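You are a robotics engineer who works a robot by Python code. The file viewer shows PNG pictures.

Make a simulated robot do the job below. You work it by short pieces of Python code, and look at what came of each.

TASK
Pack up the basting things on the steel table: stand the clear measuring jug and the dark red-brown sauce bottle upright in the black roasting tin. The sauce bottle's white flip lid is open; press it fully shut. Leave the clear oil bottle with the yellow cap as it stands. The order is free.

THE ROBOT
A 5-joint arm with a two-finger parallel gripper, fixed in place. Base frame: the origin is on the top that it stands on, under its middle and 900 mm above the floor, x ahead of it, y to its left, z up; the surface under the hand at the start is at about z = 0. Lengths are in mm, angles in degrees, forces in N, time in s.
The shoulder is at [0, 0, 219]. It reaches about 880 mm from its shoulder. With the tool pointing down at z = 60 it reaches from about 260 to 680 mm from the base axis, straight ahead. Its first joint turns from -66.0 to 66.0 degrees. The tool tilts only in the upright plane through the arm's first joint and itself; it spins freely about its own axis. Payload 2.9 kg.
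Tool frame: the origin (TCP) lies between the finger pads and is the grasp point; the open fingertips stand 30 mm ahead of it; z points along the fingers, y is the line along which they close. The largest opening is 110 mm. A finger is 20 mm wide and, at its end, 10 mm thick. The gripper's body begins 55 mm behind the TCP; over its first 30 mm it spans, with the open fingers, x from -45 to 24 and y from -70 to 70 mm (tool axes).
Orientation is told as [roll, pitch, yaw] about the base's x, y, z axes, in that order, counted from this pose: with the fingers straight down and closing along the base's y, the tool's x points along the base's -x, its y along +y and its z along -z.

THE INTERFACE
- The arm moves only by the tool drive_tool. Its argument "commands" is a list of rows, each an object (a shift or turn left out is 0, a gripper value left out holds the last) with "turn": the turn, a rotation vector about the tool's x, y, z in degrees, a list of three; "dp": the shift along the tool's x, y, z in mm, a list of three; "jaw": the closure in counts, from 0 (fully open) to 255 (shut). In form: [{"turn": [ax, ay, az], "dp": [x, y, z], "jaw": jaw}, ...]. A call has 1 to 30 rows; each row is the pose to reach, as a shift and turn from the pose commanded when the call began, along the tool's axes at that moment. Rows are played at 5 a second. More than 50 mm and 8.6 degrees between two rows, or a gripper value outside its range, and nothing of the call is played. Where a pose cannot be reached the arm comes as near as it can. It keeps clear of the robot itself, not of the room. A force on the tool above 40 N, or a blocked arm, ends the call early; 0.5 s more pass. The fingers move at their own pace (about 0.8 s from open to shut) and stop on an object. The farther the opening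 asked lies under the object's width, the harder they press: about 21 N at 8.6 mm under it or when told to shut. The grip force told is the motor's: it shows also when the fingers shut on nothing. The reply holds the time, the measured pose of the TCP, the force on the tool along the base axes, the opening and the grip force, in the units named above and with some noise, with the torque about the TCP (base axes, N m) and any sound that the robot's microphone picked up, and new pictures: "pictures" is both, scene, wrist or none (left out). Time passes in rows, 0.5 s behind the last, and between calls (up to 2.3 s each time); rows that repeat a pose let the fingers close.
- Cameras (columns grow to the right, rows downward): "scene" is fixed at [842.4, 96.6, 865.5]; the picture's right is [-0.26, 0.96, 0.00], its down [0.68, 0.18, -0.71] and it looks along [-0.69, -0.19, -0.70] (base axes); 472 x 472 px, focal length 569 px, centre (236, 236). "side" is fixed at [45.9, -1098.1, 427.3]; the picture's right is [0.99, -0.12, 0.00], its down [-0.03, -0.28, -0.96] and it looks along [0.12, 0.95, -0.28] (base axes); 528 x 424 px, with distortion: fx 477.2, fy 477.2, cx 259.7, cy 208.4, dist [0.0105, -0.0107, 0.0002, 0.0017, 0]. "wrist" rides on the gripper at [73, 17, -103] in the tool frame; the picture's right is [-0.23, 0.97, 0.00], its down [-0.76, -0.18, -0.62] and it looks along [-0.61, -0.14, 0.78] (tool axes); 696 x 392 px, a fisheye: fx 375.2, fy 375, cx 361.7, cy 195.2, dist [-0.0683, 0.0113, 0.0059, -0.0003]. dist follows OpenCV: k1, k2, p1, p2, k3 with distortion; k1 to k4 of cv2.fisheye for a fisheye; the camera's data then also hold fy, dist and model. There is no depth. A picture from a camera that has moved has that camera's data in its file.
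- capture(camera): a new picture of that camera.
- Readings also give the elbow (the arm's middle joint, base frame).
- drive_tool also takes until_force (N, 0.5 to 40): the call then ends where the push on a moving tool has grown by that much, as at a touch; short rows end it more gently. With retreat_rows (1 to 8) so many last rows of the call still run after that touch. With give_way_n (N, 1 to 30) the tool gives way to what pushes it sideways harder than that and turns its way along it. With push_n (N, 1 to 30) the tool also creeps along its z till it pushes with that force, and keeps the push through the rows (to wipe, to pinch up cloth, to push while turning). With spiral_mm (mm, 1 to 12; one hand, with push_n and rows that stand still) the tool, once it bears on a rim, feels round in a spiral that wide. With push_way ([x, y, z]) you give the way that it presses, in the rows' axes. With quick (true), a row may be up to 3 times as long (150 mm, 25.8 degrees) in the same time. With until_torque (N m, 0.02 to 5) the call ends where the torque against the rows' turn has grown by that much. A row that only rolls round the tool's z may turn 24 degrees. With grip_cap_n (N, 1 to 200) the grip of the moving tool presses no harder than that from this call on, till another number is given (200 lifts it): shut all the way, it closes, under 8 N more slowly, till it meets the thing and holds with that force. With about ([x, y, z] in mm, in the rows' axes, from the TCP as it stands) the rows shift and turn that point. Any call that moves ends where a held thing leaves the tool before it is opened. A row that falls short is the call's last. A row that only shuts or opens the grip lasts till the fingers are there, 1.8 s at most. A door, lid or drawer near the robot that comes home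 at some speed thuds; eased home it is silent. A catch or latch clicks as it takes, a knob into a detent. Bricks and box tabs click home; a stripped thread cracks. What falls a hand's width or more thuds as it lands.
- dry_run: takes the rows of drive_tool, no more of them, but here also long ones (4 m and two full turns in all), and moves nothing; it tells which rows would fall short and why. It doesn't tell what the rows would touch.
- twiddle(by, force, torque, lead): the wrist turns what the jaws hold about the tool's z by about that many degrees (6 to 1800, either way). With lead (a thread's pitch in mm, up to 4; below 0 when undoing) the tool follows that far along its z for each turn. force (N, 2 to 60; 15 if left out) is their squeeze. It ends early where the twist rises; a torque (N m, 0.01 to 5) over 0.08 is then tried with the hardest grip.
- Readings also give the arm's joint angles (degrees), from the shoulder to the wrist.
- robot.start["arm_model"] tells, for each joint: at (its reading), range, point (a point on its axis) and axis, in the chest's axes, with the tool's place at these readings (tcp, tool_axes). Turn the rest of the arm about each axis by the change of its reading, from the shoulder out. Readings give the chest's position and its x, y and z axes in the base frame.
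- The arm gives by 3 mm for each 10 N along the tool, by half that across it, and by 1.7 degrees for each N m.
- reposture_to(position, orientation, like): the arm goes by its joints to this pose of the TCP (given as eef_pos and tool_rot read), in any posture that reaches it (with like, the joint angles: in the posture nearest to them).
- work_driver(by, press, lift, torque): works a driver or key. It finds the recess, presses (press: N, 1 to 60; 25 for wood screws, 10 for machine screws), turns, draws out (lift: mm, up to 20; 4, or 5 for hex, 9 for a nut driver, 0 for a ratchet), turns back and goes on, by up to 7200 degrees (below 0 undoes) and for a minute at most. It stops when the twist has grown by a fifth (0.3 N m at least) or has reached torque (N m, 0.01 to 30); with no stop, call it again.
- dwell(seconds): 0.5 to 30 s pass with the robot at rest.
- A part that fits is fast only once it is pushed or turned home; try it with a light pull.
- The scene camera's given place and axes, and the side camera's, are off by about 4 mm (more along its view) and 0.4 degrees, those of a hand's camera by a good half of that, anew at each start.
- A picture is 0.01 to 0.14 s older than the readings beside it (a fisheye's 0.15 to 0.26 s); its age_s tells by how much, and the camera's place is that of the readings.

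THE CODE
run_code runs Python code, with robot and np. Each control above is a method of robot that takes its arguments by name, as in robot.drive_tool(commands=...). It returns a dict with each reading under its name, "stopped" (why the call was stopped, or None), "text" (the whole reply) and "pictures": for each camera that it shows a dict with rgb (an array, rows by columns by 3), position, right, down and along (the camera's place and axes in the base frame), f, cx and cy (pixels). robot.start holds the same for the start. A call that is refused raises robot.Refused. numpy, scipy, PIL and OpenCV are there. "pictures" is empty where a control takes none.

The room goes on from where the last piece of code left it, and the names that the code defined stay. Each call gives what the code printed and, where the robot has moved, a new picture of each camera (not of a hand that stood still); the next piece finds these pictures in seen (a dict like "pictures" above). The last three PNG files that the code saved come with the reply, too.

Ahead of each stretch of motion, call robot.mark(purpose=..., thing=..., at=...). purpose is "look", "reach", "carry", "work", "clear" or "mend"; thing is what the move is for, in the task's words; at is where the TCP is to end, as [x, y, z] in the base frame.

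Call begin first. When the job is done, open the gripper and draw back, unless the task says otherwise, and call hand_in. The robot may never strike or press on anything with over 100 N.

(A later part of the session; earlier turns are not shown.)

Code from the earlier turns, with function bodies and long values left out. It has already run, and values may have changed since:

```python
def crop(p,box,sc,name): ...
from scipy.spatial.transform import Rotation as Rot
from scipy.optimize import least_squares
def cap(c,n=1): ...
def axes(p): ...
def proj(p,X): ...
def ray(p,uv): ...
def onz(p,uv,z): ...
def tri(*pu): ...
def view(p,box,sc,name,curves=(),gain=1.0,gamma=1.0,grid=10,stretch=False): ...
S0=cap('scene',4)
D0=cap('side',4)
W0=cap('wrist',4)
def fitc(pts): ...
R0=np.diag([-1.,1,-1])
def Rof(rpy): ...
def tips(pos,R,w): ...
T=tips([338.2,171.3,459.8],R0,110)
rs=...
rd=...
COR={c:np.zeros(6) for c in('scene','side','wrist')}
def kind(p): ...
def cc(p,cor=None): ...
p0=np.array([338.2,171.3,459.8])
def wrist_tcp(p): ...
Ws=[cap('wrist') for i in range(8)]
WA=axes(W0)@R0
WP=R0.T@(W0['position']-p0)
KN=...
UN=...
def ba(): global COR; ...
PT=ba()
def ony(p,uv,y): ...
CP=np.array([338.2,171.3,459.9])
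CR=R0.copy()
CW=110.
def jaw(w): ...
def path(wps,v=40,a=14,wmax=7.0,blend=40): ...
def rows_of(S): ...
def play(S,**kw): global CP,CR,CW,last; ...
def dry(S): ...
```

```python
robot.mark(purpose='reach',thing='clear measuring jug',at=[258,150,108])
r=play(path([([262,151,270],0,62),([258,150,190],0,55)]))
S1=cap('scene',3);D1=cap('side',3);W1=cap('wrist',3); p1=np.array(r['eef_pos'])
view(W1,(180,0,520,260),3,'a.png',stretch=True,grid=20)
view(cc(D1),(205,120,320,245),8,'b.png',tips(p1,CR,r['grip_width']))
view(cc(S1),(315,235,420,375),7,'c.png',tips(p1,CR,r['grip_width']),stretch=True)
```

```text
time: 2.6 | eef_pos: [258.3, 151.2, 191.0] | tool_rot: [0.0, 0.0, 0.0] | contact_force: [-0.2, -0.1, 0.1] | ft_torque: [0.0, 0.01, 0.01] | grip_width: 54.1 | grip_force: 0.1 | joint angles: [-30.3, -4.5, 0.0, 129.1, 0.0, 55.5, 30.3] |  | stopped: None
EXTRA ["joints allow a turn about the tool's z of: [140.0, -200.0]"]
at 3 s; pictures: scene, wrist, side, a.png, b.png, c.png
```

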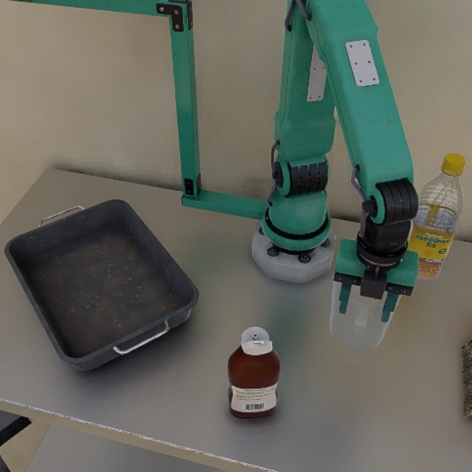

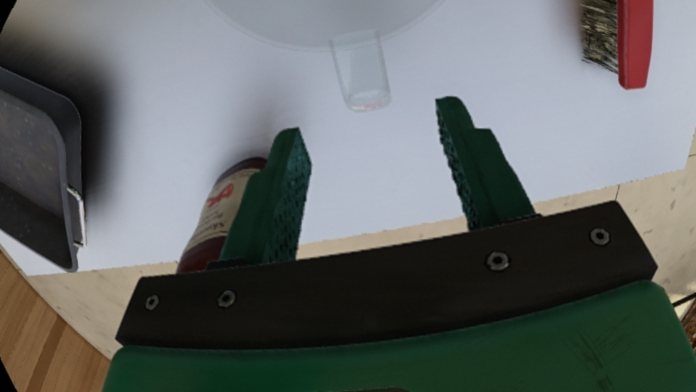

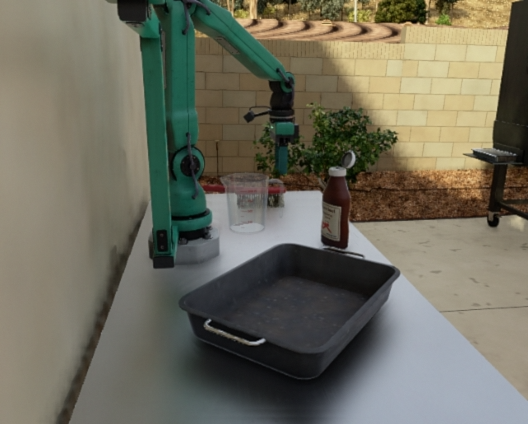

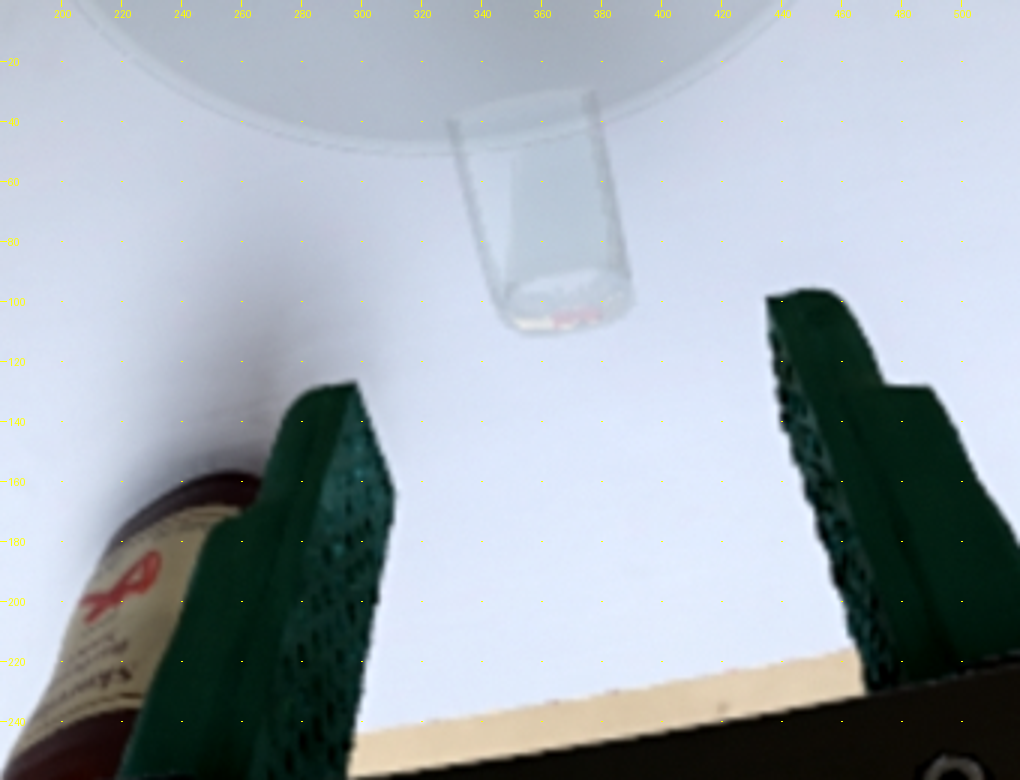

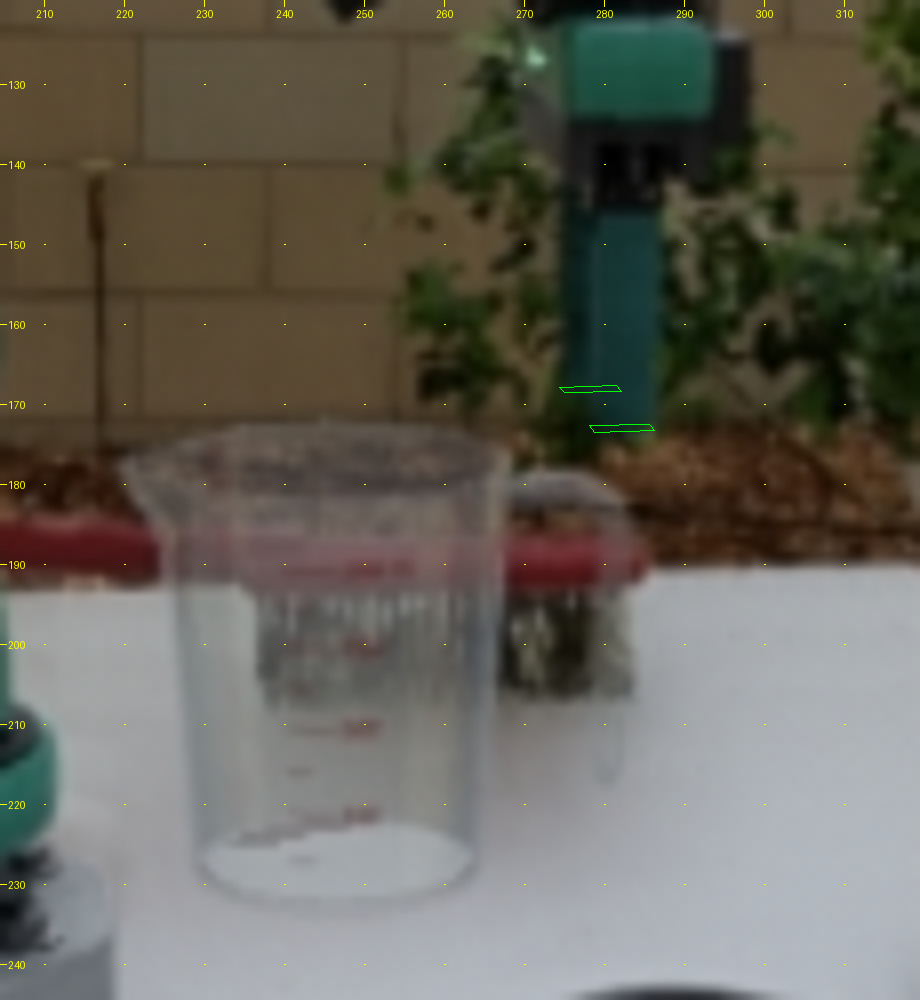

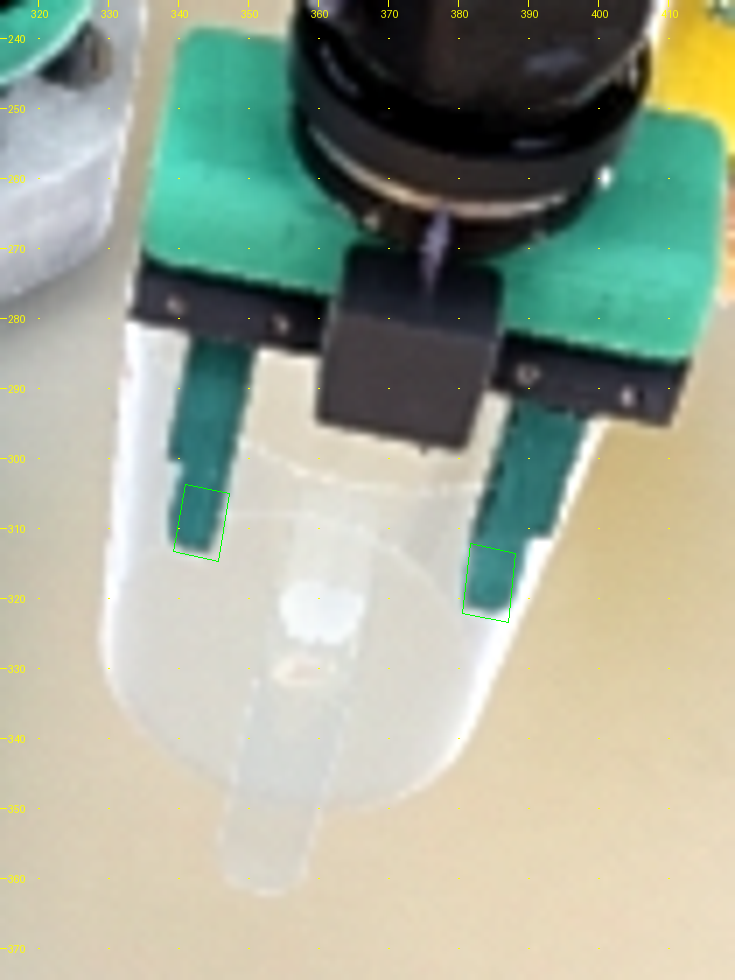

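```python
print(wrist_tcp(W1)[0],p1)
p1=wrist_tcp(W1)[0]
KN+=[(W1,(298.3,127),p1+R0@[10,-27.1,30],1.5),(W1,(311,163),p1+R0@[-10,-27.1,30],1.5),(W1,(435,98.5),p1+R0@[10,27.1,30],1.5),
 (S1,(345,313.5),p1+R0@[-10,-27.1,30],.8),(S1,(380.3,321.5),p1+R0@[-10,27.1,30],.8),(D1,(282.3,173),p1+R0@[0,-32,30],.7)]
PT=ba();print(PT)
w=cc(W1)
for u,z in(((329,40),135),((378,30),135),((346,101),125),((390.5,95),125),((368,110),120)): print(u,onz(w,u,z))
print(fitc([onz(w,u,145) for u in[(205,0),(220,16.5),(260,40),(300,50),(340,50),(380,39.5),(410,25),(440,4)]]))
```

```text
[258.45 151.22 190.96] [258.3 151.2 191. ]
cost 22.27709040102239 {'scene': array([ 1.93, -2.28, -6.81, -0.08,  0.24, -0.14]), 'side': array([ 0.4 , -0.73,  3.45,  0.09,  0.19,  0.  ]), 'wrist': array([-2.59,  1.39,  2.59, -0.03,  0.  , -0.06])}
{'noz': array([371.57,   2.71, 199.96]), 'tab': array([406.31,  13.54, 237.02]), 'spout': array([ 94.58, 151.78, 144.95]), 'jb': array([167.82, 152.61,   1.76]), 'jr': array([168.06, 152.7 , 145.82]), 'h1': array([ 108.68, -516.11,   60.06]), 'h2': array([  45.13, -462.3 ,   60.27]), 'h3': array([ 307.7 , -167.28,   62.77]), 'h4': array([ 368.14, -223.89,   61.37])}
(329, 40) [223.15 141.72 135.  ]
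(378, 30) [223.52 162.98 135.  ]
(346, 101) [257.82 140.12 125.  ]
(390.5, 95) [259.45 161.82 125.  ]
(368, 110) [267.42 148.98 120.  ]
(array([168.17, 153.6 ]), np.float64(58.26827102393168), np.float64(0.2601504998488969))
at 3 s; pictures: none, as the robot has not moved
```

```python
S=path([([259,150.5,106],-1.5,45)],v=30,a=12)
S=np.vstack([S,np.r_[S[-1][:4],0]])
r=play(S)
```

```text
time: 4.9 | eef_pos: [259.7, 149.8, 106.0] | tool_rot: [0.1, 0.0, -1.4] | contact_force: [0.4, -0.1, -0.4] | ft_torque: [-0.07, -0.01, -0.02] | grip_width: 22.0 | grip_force: 21.1 | joint angles: [-30.0, 6.0, 0.0, 135.4, 0.0, 38.4, 31.6] |  | stopped: None
EXTRA ["joints allow a turn about the tool's z of: [140.0, -200.0]"]
at 5 s; pictures: scene, wrist, side
```

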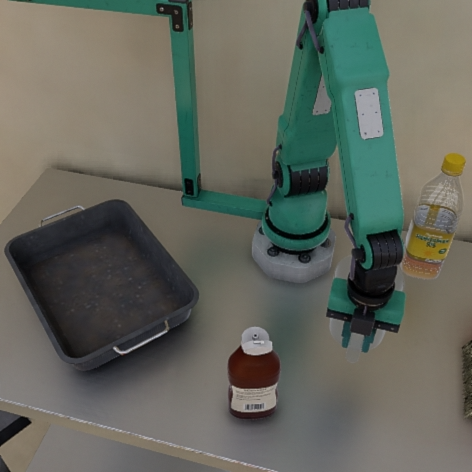

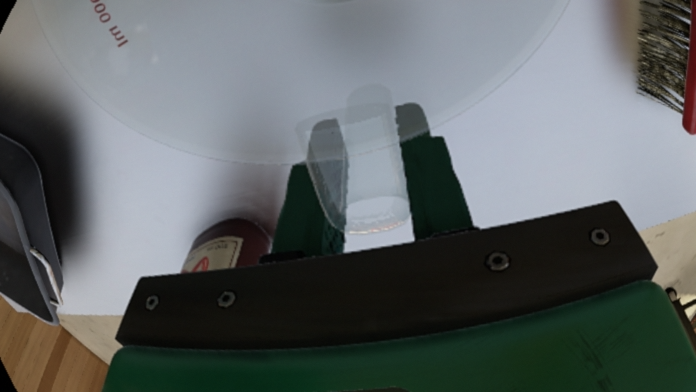

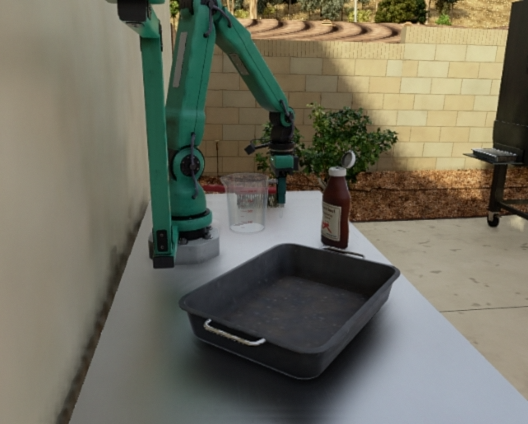

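```python
robot.mark(purpose='carry',thing='clear measuring jug',at=[241,-404,108])
S=path([([260,150,222],-1.5,0),([300,10,226],-4,0),([283,-170,224],-9,0),([241,-404,215],-15,0),([241,-404,124],-15,0)],v=42,a=14,blend=55)
print(len(S)); dry(S)
r=play(S)
S2=cap('scene',3);D2=cap('side',3)
view(cc(D2),(170,150,410,390),4,'a.png',gamma=.7)
view(cc(S2),(0,165,215,385),4,'b.png',gamma=.7)
```

```text
21
21 every row is in reach
time: 9.6 | eef_pos: [239.6, -404.9, 122.6] | tool_rot: [-0.1, -0.1, -15.0] | contact_force: [-0.5, -0.9, -1.0] | ft_torque: [-0.07, -0.13, -0.02] | grip_width: 22.0 | grip_force: 20.7 | joint angles: [59.3, 27.3, 0.0, 100.0, 0.0, 52.6, -44.3] |  | stopped: None
EXTRA ["joints allow a turn about the tool's z of: [210.0, -120.0]"]
at 10 s; pictures: scene, wrist, side, a.png, b.png
```

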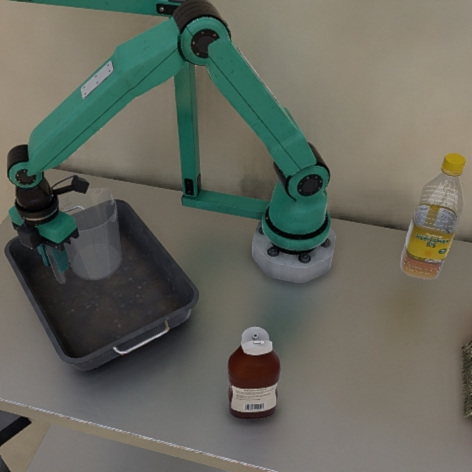

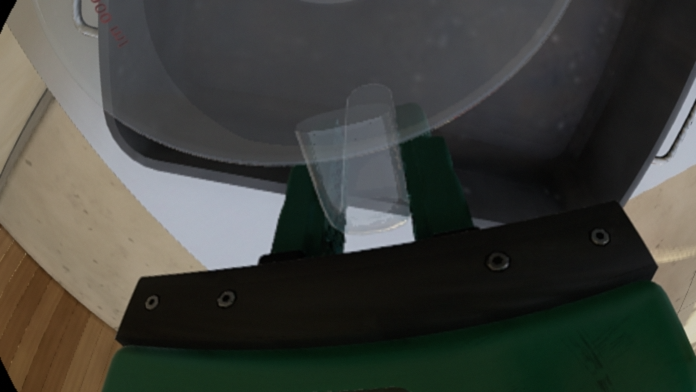

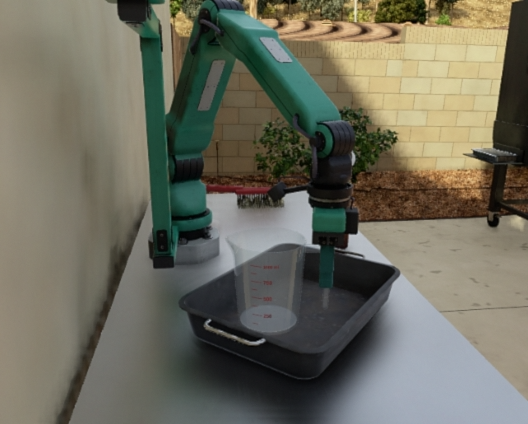

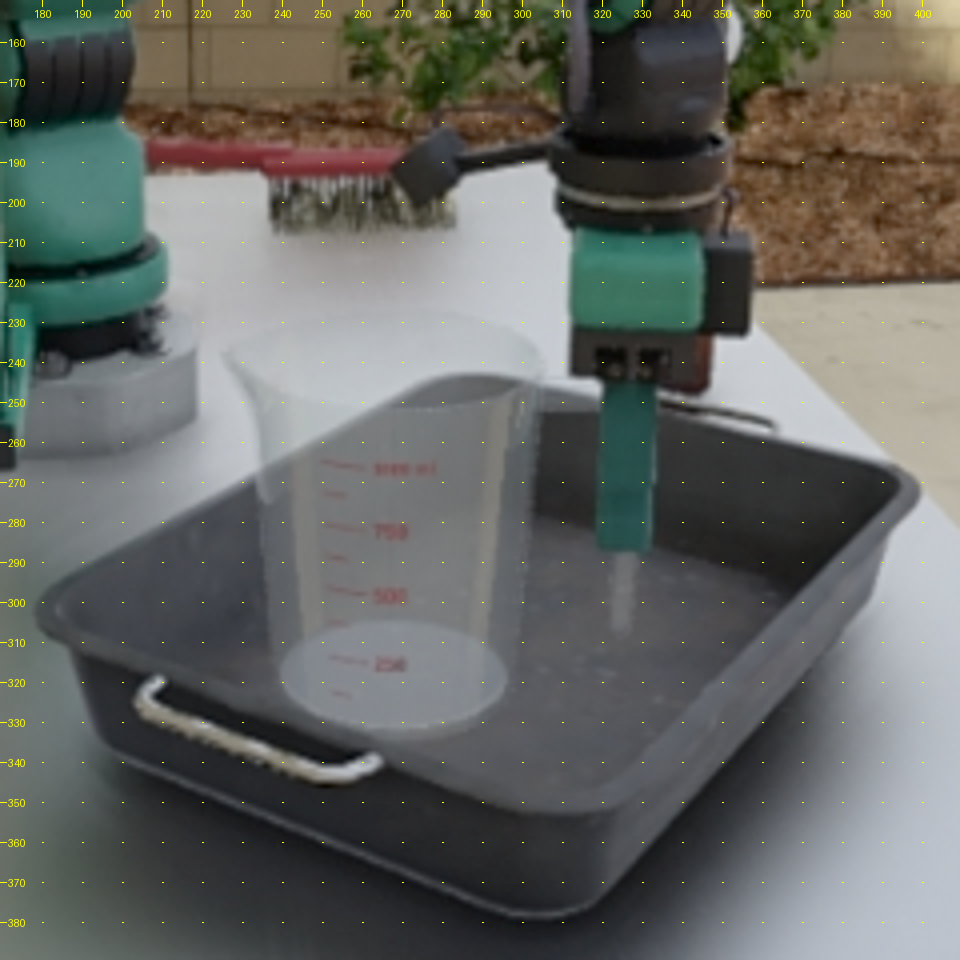

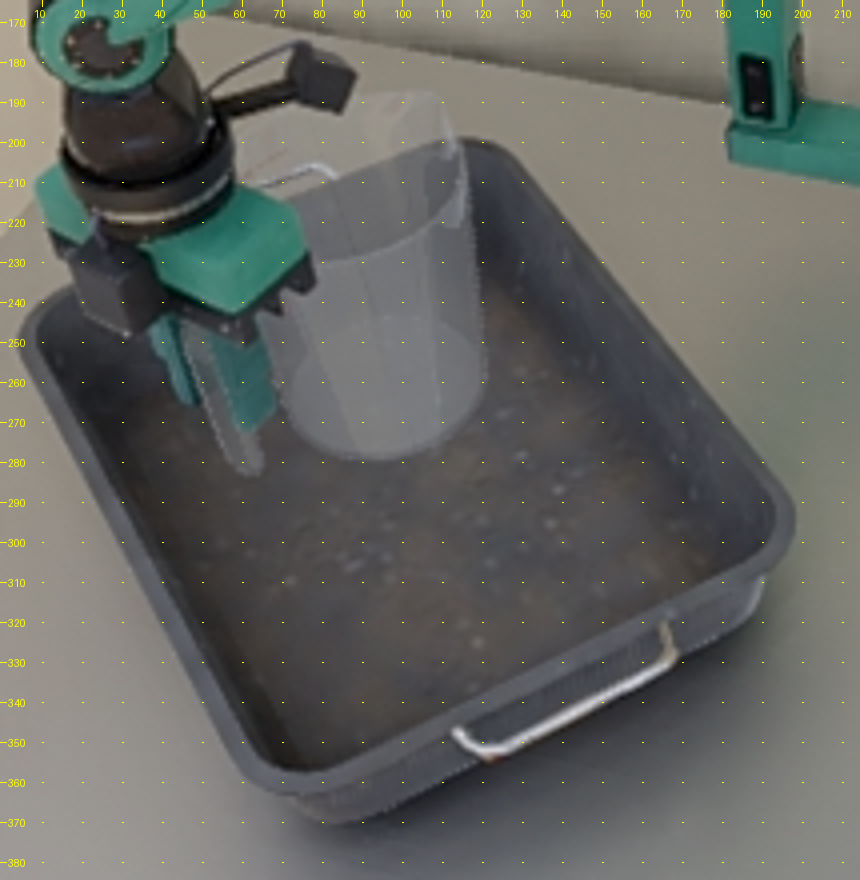

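```python
S=np.array([[241,-404,z,-15,0] for z in (120,116,113,111,109.5,108,106.5,105,104)])
r=play(S,until_force=2.5)
```

```text
time: 11.5 | eef_pos: [241.5, -403.4, 109.6] | tool_rot: [0.0, 0.0, -15.0] | contact_force: [0.3, 0.3, 0.4] | ft_torque: [-0.01, -0.09, 0.01] | grip_width: 22.0 | grip_force: 21.3 | joint angles: [59.1, 28.8, 0.0, 100.5, 0.0, 50.7, -44.1] |  | stopped: stopped in row 7: the force on the tool changed by as much as was asked; the commanded pose now lies on the row's line, as far along as the tool got
EXTRA ["joints allow a turn about the tool's z of: [210.0, -120.0]", "stopped in row 7: the force on the tool changed by as much as was asked; the commanded pose now lies on the row's line, as far along as the tool got"]
at 12 s; pictures: scene, wrist, side
```

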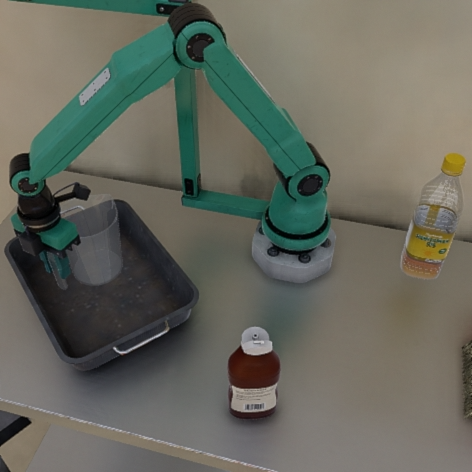

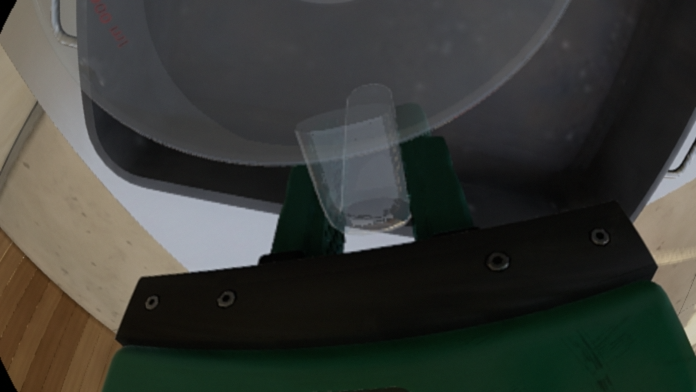

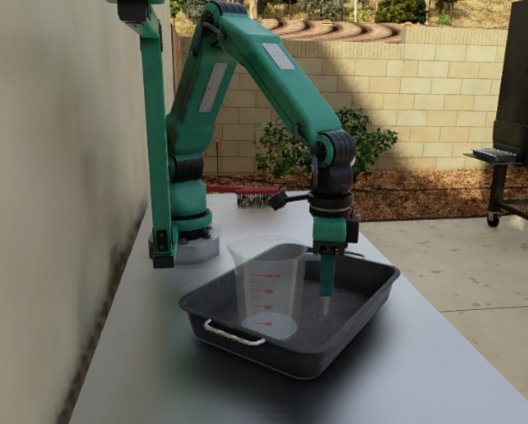

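```python
CP=np.array([241,-404,109.6]);CR=Rof([0,0,-15])
def capmodel(cx,cy,z1,phi,th,rc=19.5,hc=15,t=9,ho=0.5):
    a=np.linspace(0,2*np.pi,60); u=np.array([np.cos(np.radians(phi)),np.sin(np.radians(phi)),0]); v=np.array([-u[1],u[0],0]); k=np.array([0,0,1.])
    c=np.array([cx,cy,z1]); ring=lambda c,e1:c+rc*(np.outer(np.cos(a),e1)+np.outer(np.sin(a),v))
    H=c+u*(rc+ho); T=np.radians(th); e=-u*np.cos(T)+k*np.sin(T); n=u*np.sin(T)+k*np.cos(T)
    return [ring(c,u),ring(c-k*hc,u),ring(H+e*(rc+ho),e),ring(H+e*(rc+ho)+n*t,e)]
from scipy.spatial import ConvexHull
def sd(p,rings,pts):
    uv=proj(p,np.vstack(rings)); E=ConvexHull(uv).equations; return (np.array(pts,float)@E[:,:2].T+E[:,2]).max(1)
OB=[(S0,[0],[(241.5,335),(245,329.5),(254,326),(263,328.7),(268.3,336)]),
    (S0,[2,3],[(243.3,351),(248,354),(256,354.8),(266,352.7),(271.8,349),(271.5,342),(267,339.8),(246,342.5)]),
    (D0,[0,1],[(328.4,171),(345.5,172),(336,176),(331,175.3),(342,175.6),(333,166.2)]),
    (D0,[2,3],[(355,157),(353.3,163),(348.5,167.3),(353,151.7)]),(D0,[2],[(341.2,161),(345,152.7),(351.3,157),(348,164.5)]),
    (W0,[0,1],[(207.5,88),(211,77.5),(224,68.3),(236,72),(243,84),(222,104.7),(211,99)]),(W0,[0],[(226,73.3),(235,78)]),
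    (W0,[2],[(219.4,123),(222,113),(228,105.5),(238,99),(243.3,104),(239.5,116),(232,124.5),(223,128.7)]),(W0,[2,3],[(248.8,110),(246,119),(238,129)])]
def f(x):
    M=capmodel(*x); return np.concatenate([sd(cc(p),[M[i] for i in ix],pts) for p,ix,pts in OB])
o=least_squares(f,[371,2,195,20,110,19.5,15,9,.5]); print(o.x,o.cost); CM=o.x
M=capmodel(*CM)
view(cc(S0),(215,315,295,375),9,'a.png',M)
view(cc(D0),(305,140,375,200),9,'b.png',M)
view(cc(W0),(190,50,280,150),7,'c.png',M)
```

```text
[371.19   3.15 195.54  18.19 108.2   19.58  15.55   9.08  -0.12] 6.539207617284896
at 12 s; pictures: a.png, b.png, c.png
```

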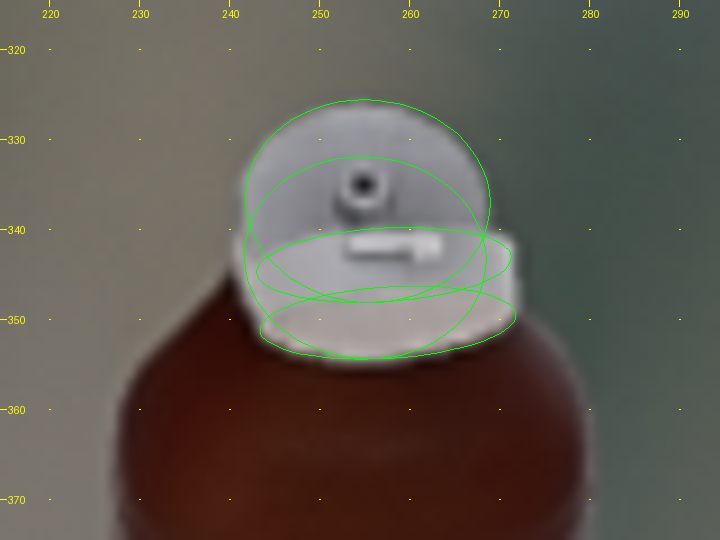

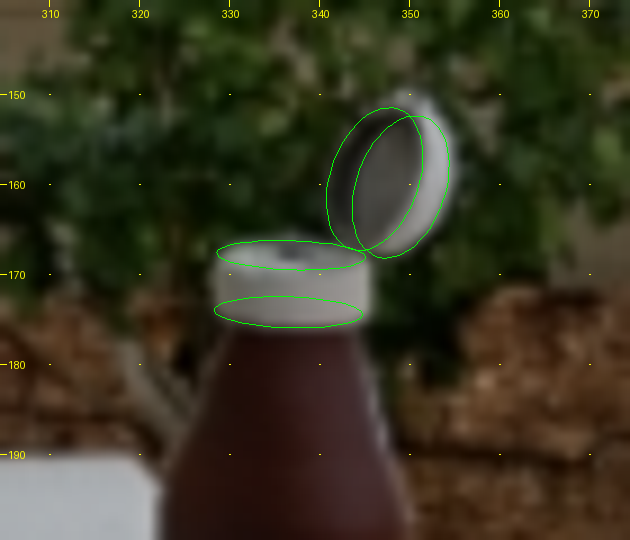

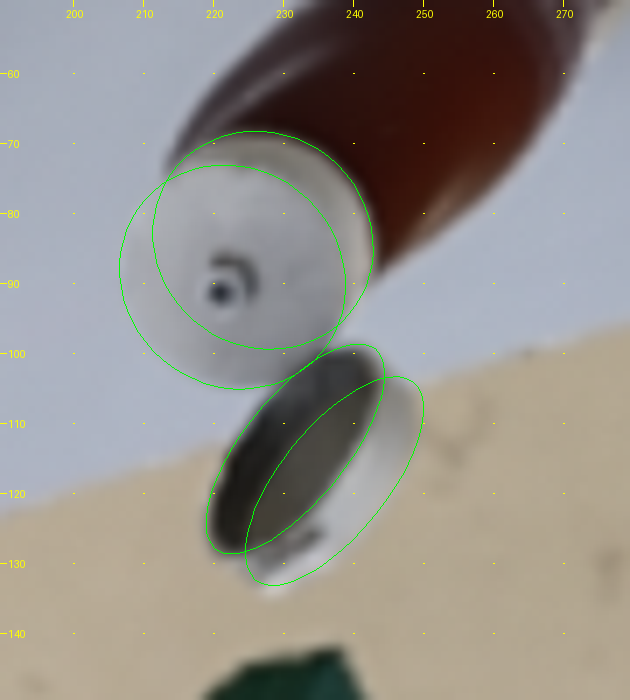

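```python
robot.mark(purpose='clear',thing='clear measuring jug',at=[241,-404,110])
r=play(np.array([[241,-404,109.6,-15,52]]))
robot.mark(purpose='reach',thing='sauce bottle',at=[371,3,209])
S=path([([243,-404,225],-15,56),([330,-210,280],0,64),([370,0,284],18,64),([371,3,238],18,64)],v=44,a=15,blend=45)
print(len(S))
r=play(S)
S3=cap('scene',3);D3=cap('side',3);W3=cap('wrist',3); p3,R3=wrist_tcp(W3)
T=tips(p3,R3,r['grip_width'])
view(cc(W3),(240,20,500,260),4,'a.png',M+T,grid=20)
view(cc(D3),(305,120,375,200),9,'b.png',M+T)
view(cc(S3),(215,295,295,375),9,'c.png',M+T)
```

```text
time: 12.3 | eef_pos: [241.5, -403.4, 109.6] | tool_rot: [0.0, 0.0, -15.0] | contact_force: [0.4, -0.6, -0.2] | mean force: [0.02, 0.04, -0.06] | ft_torque: [-0.02, 0.02, -0.02] | grip_width: 51.7 | grip_force: 0.0 | joint angles: [59.1, 28.7, 0.0, 100.6, 0.0, 50.7, -44.1] |  | stopped: None
EXTRA ['mean force: [0.02, 0.04, -0.06]', "joints allow a turn about the tool's z of: [210.0, -120.0]"]
16
time: 16.0 | eef_pos: [370.2, 3.8, 240.2] | tool_rot: [0.0, 0.2, 17.9] | contact_force: [-0.7, 0.2, -0.4] | ft_torque: [0.03, 0.03, -0.03] | grip_width: 62.9 | grip_force: 0.0 | joint angles: [-0.6, 3.5, 0.0, 111.2, 0.0, 65.4, -17.3] |  | stopped: None
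EXTRA ["joints allow a turn about the tool's z of: [190.0, -150.0]"]
at 16 s; pictures: scene, wrist, side, a.png, b.png, c.png
```

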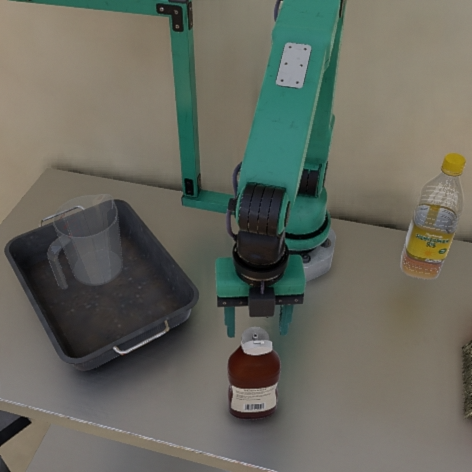

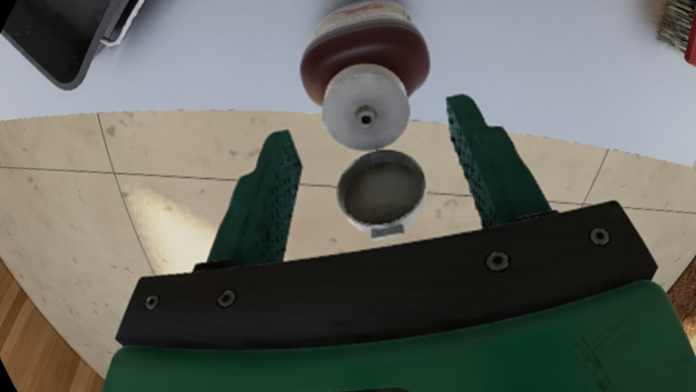

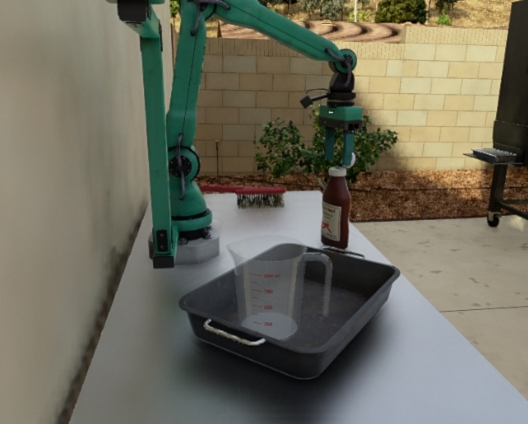

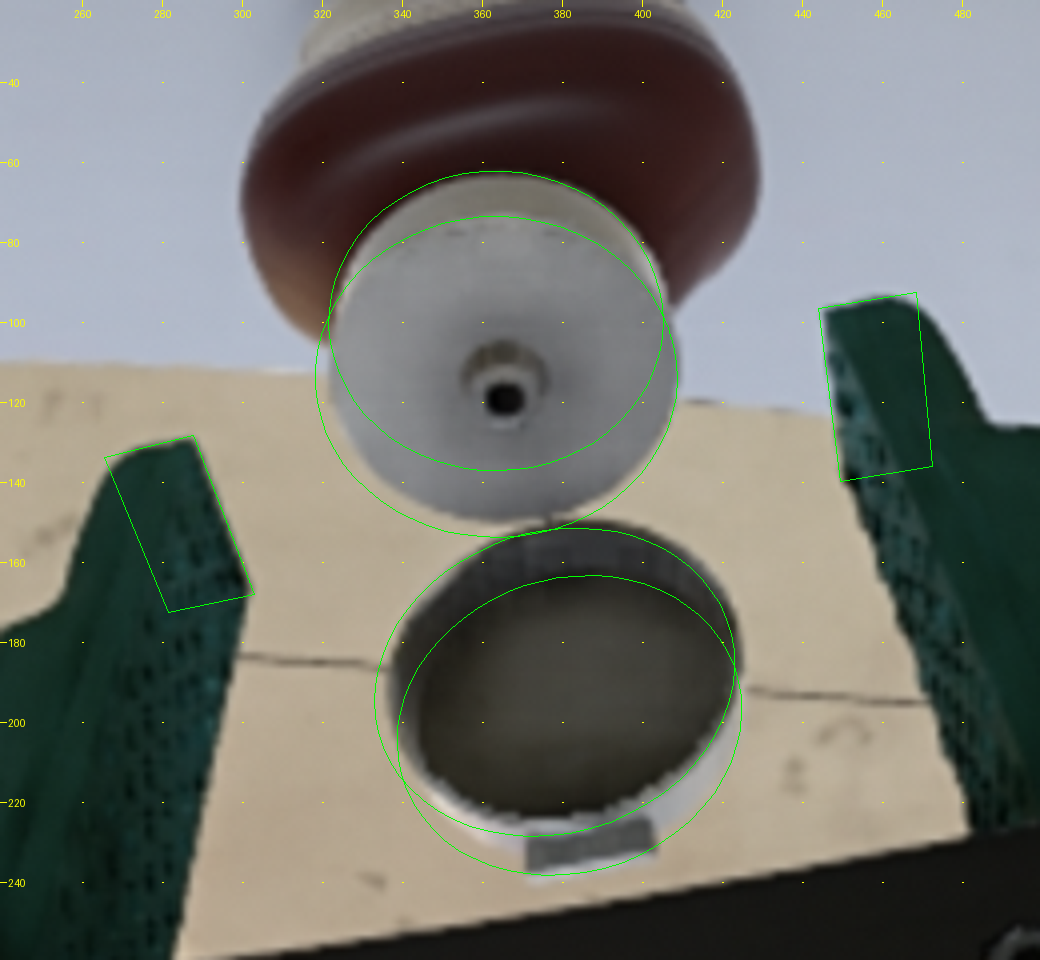

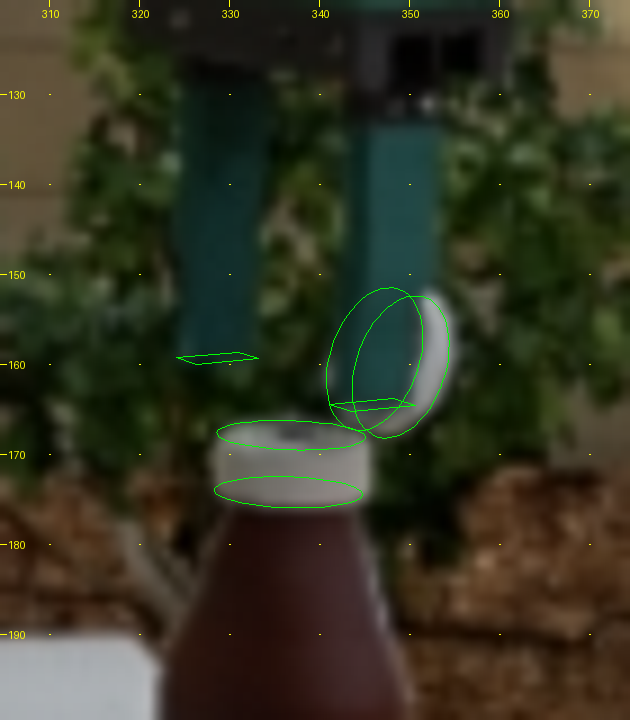

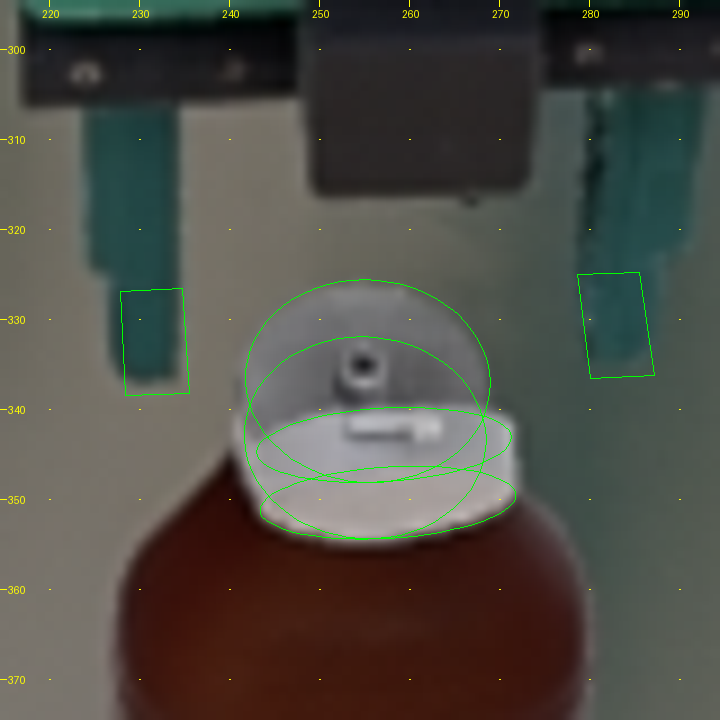

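```python
OB3=[(W3,[0,1],[(321.5,112),(325,92),(340,70),(364,62.5),(390,70),(405,90),(409.5,110),(400,135),(385,145.5),(364,149.8),(340,143),(328,131)]),
     (W3,[0],[(360,74.5),(385,77.5),(338,82)]),
     (W3,[2],[(336.3,190),(345,168),(362,154),(383,149),(405,153.5),(420,167),(425,184),(345,214),(373,227),(405,217)])]
OB+=OB3
o=least_squares(f,CM); print(o.x,o.cost); CM=o.x
print(tri((cc(W3),(365.5,119.3)),(cc(W0),(221,91.3)),(cc(S0),(255,335)),(cc(D0),(337,166.5))))
print(p3,wrist_tcp(cap('wrist'))[0])
```

```text
[370.2    3.79 195.51  18.3  110.68  19.01  14.76   9.54   0.1 ] 20.46196315813766
(array([371.4,   3. , 199.2]), [1.0, 0.6, 0.5, 0.4])
[371.91   5.76 239.66] [371.91   5.76 239.66]
at 16 s; pictures: none, as the robot has not moved
```

```python
def state(n=6):
    rs=[robot.capture(camera='wrist') for i in range(n)]
    print({k:np.mean([r[k] for r in rs],0).round(2) for k in('time','eef_pos','tool_rot','contact_force','ft_torque','grip_width') if k in rs[0]}); return rs[-1]
q=state(); print(q['text']); print({k:v for k,v in q['pictures']['wrist'].items() if k!='rgb'})
print(Rot.from_matrix(R3@R0.T).as_euler('xyz',degrees=True))
```

```text
{}
taken
{'position': array([296.8,  -1.1, 342.1]), 'right': array([-0.08,  1.  , -0.  ]), 'down': array([0.78, 0.07, 0.62]), 'along': array([ 0.62,  0.05, -0.78]), 'f': 375.2, 'cx': 361.7, 'cy': 195.2, 'fy': 375.0, 'dist': array([-0.07,  0.01,  0.01, -0.  ]), 'model': 'fisheye', 'age_s': 0.226}
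[-0.01  0.19 17.95]
at 16 s; pictures: none, as the robot has not moved
```

```python
print(seen['wrist']['position'])
S=path([([370,3,208.5],18,54)],v=14,a=9)
S=np.vstack([S,np.r_[S[-1][:4],0]])
r=play(S)
S4=cap('scene',3);D4=cap('side',3);W4=cap('wrist',3); p4,R4=wrist_tcp(W4); print(p4)
M=capmodel(*CM);T=tips(p4,R4,r['grip_width'])
view(cc(W4),(240,20,500,280),4,'a.png',M+T,grid=20)
view(cc(D4),(305,120,375,200),9,'b.png',T)
```

```text
[296.8  -1.1 342.1]
time: 18.0 | eef_pos: [370.2, 3.7, 210.7] | tool_rot: [0.0, 0.2, 17.9] | contact_force: [0.3, 0.2, -0.3] | ft_torque: [0.19, -0.04, -0.04] | grip_width: 39.2 | grip_force: 20.6 | joint angles: [-0.5, 5.4, 0.0, 114.5, 0.0, 60.3, -17.4] |  | stopped: None
EXTRA ["joints allow a turn about the tool's z of: [190.0, -150.0]"]
[371.23   5.21 211.41]
at 18 s; pictures: scene, wrist, side, a.png, b.png
```

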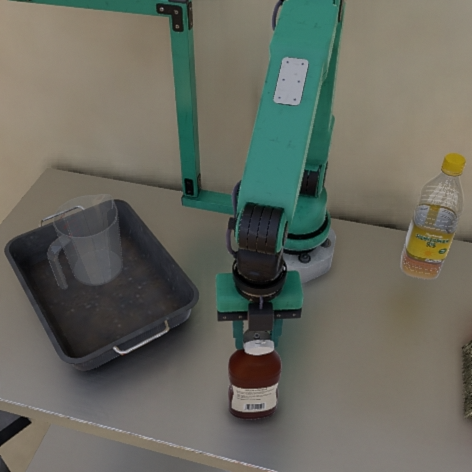

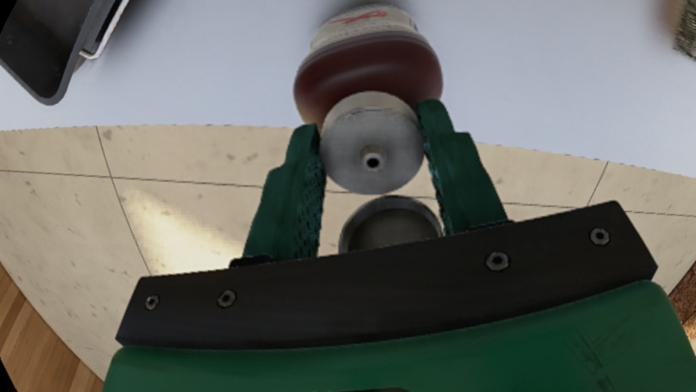

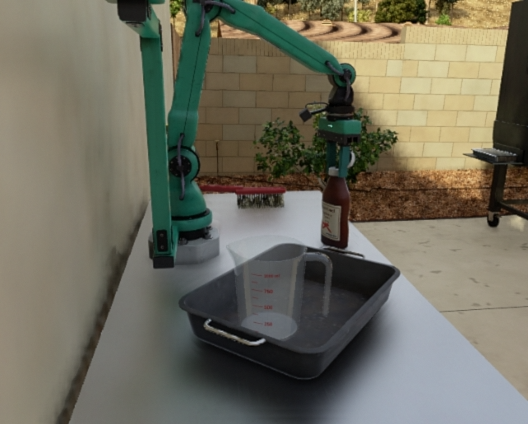

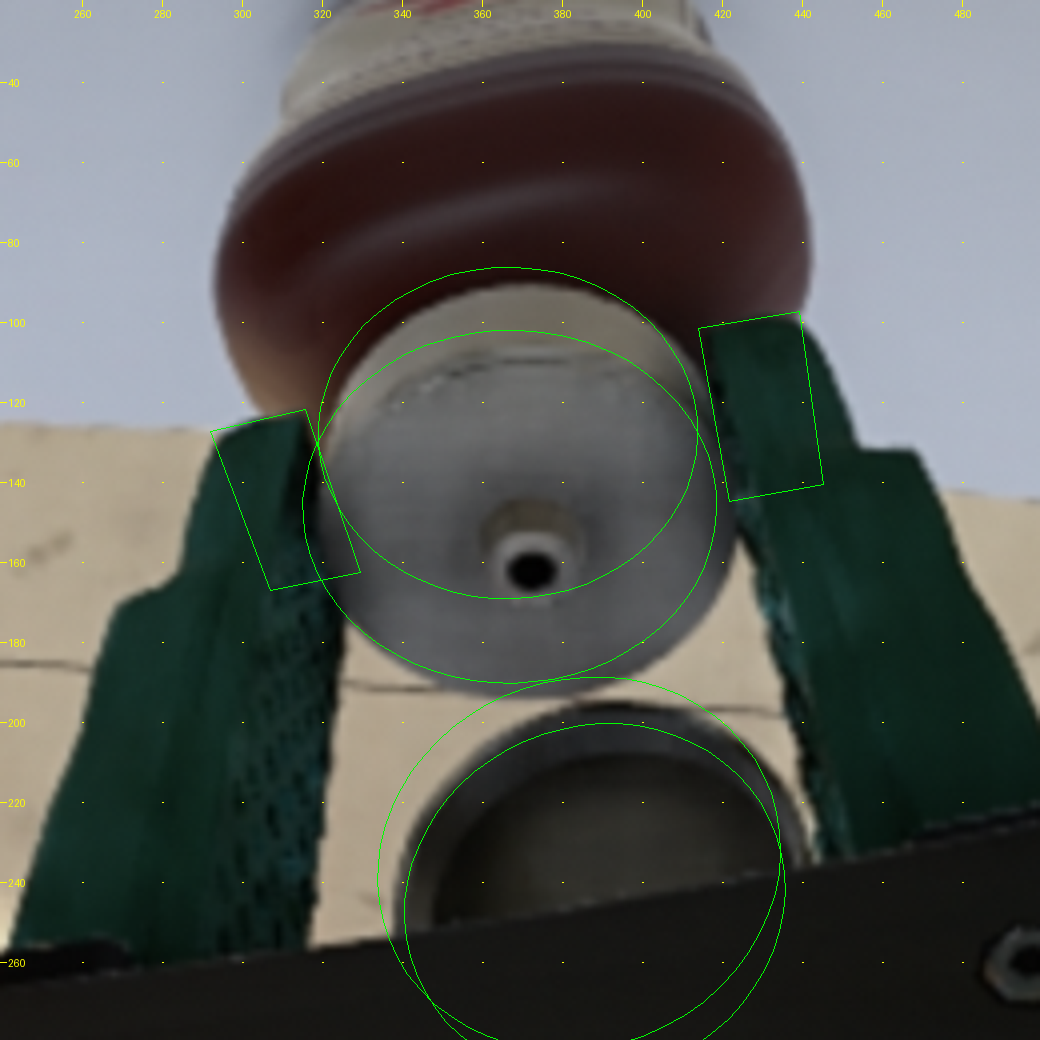

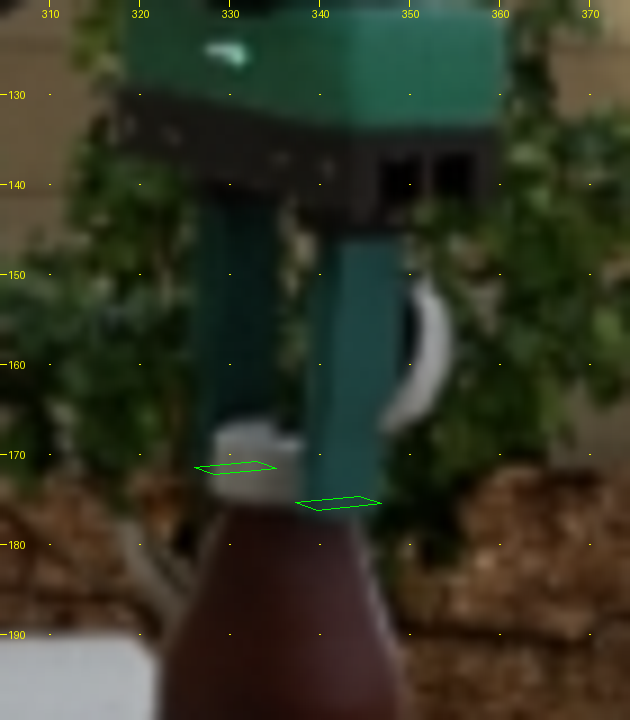

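```python
robot.mark(purpose='carry',thing='sauce bottle',at=[258,-286,213])
S=path([([370,3,308],18,0),([335,-150,310],2,0),([258,-286,304],-15,0),([258,-286,226],-15,0)],v=36,a=9,blend=40)
print(len(S))
r=play(S)
S5=cap('scene',3);D5=cap('side',3)
view(cc(D5),(190,120,410,370),4,'a.png',gamma=.7)
view(cc(S5),(0,165,215,385),4,'b.png',gamma=.7)
```

```text
17
time: 21.9 | eef_pos: [257.2, -287.0, 226.0] | tool_rot: [0.0, 0.0, -15.1] | contact_force: [0.5, 0.3, -5.5] | ft_torque: [0.02, 0.02, 0.0] | grip_width: 39.2 | grip_force: 20.9 | joint angles: [48.1, 6.7, 0.0, 110.0, 0.0, 63.3, -33.0] |  | stopped: None
EXTRA ["joints allow a turn about the tool's z of: [200.0, -130.0]"]
at 22 s; pictures: scene, wrist, side, a.png, b.png
```

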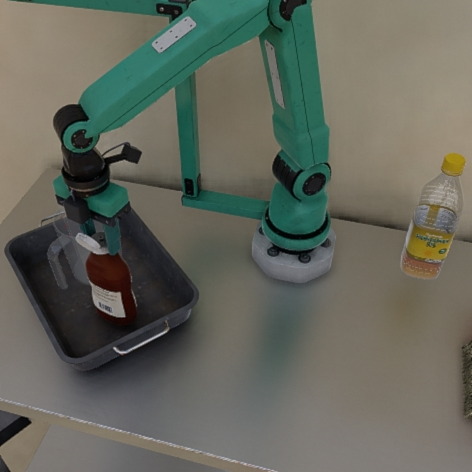

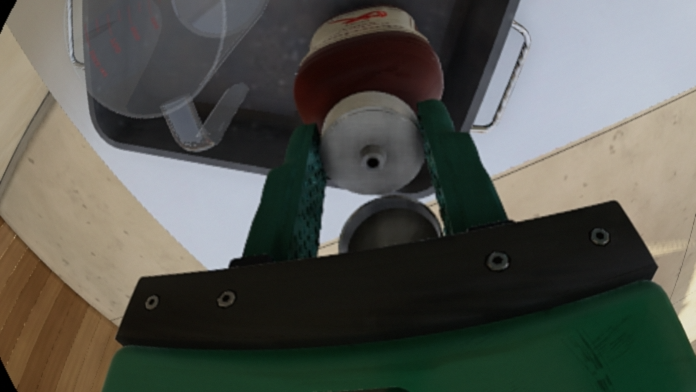

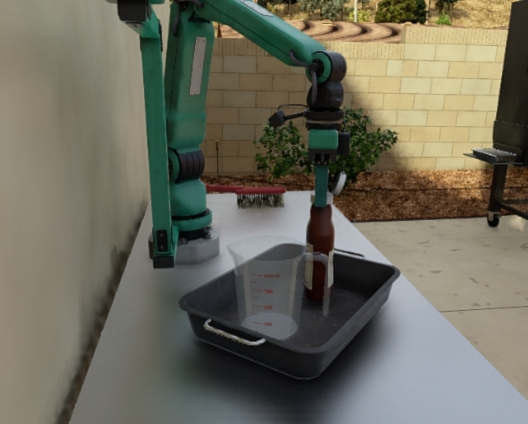

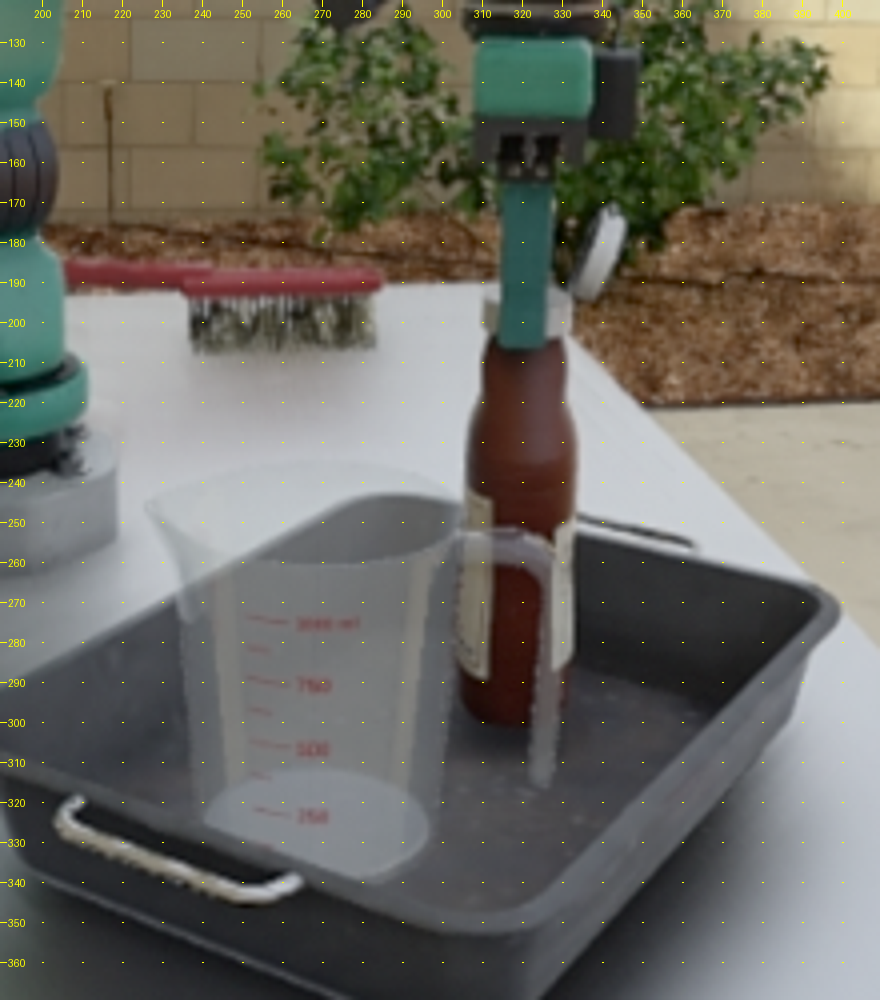

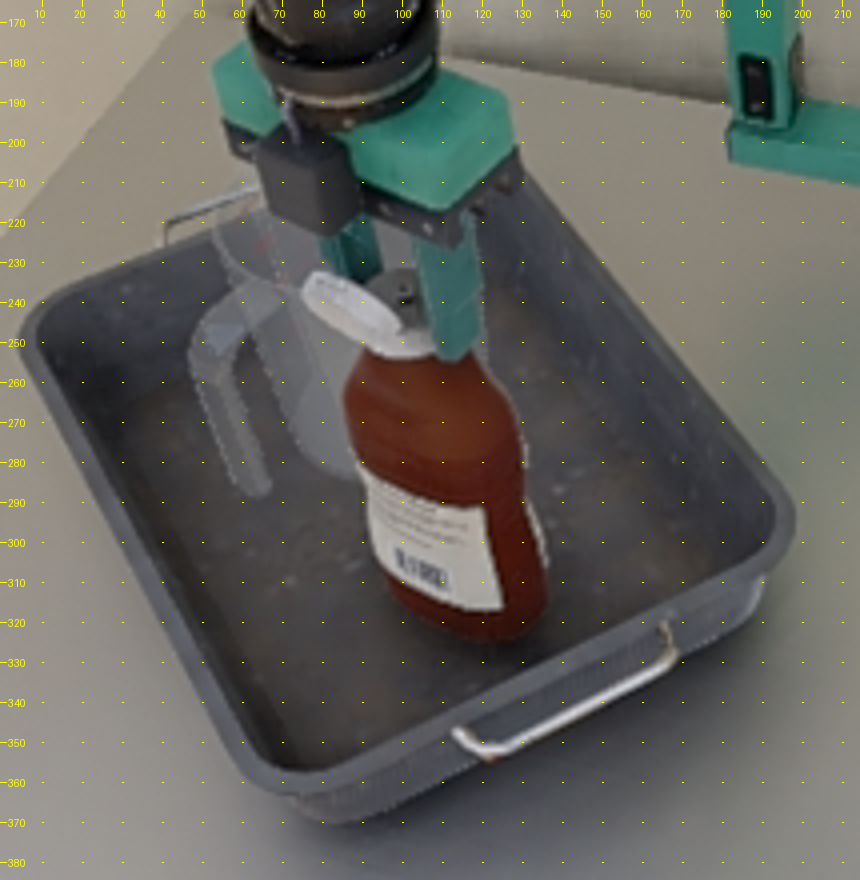

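```python
S=np.array([[258,-286,z,-15,0] for z in (222,219,217,215.5,214,212.5,211,209.5,208)])
r=play(S,until_force=5)
```

```text
time: 24.1 | eef_pos: [258.9, -287.2, 213.3] | tool_rot: [0.0, 0.0, -15.1] | contact_force: [1.3, 0.1, -5.0] | ft_torque: [-0.04, -0.01, 0.0] | grip_width: 39.2 | grip_force: 20.6 | joint angles: [48.0, 7.6, 0.0, 111.1, 0.0, 61.4, -32.8] |  | stopped: stopped in row 8: the force on the tool changed by as much as was asked; the commanded pose now lies on the row's line, as far along as the tool got
EXTRA ["joints allow a turn about the tool's z of: [200.0, -140.0]", "stopped in row 8: the force on the tool changed by as much as was asked; the commanded pose now lies on the row's line, as far along as the tool got"]
at 24 s; pictures: scene, wrist, side
```

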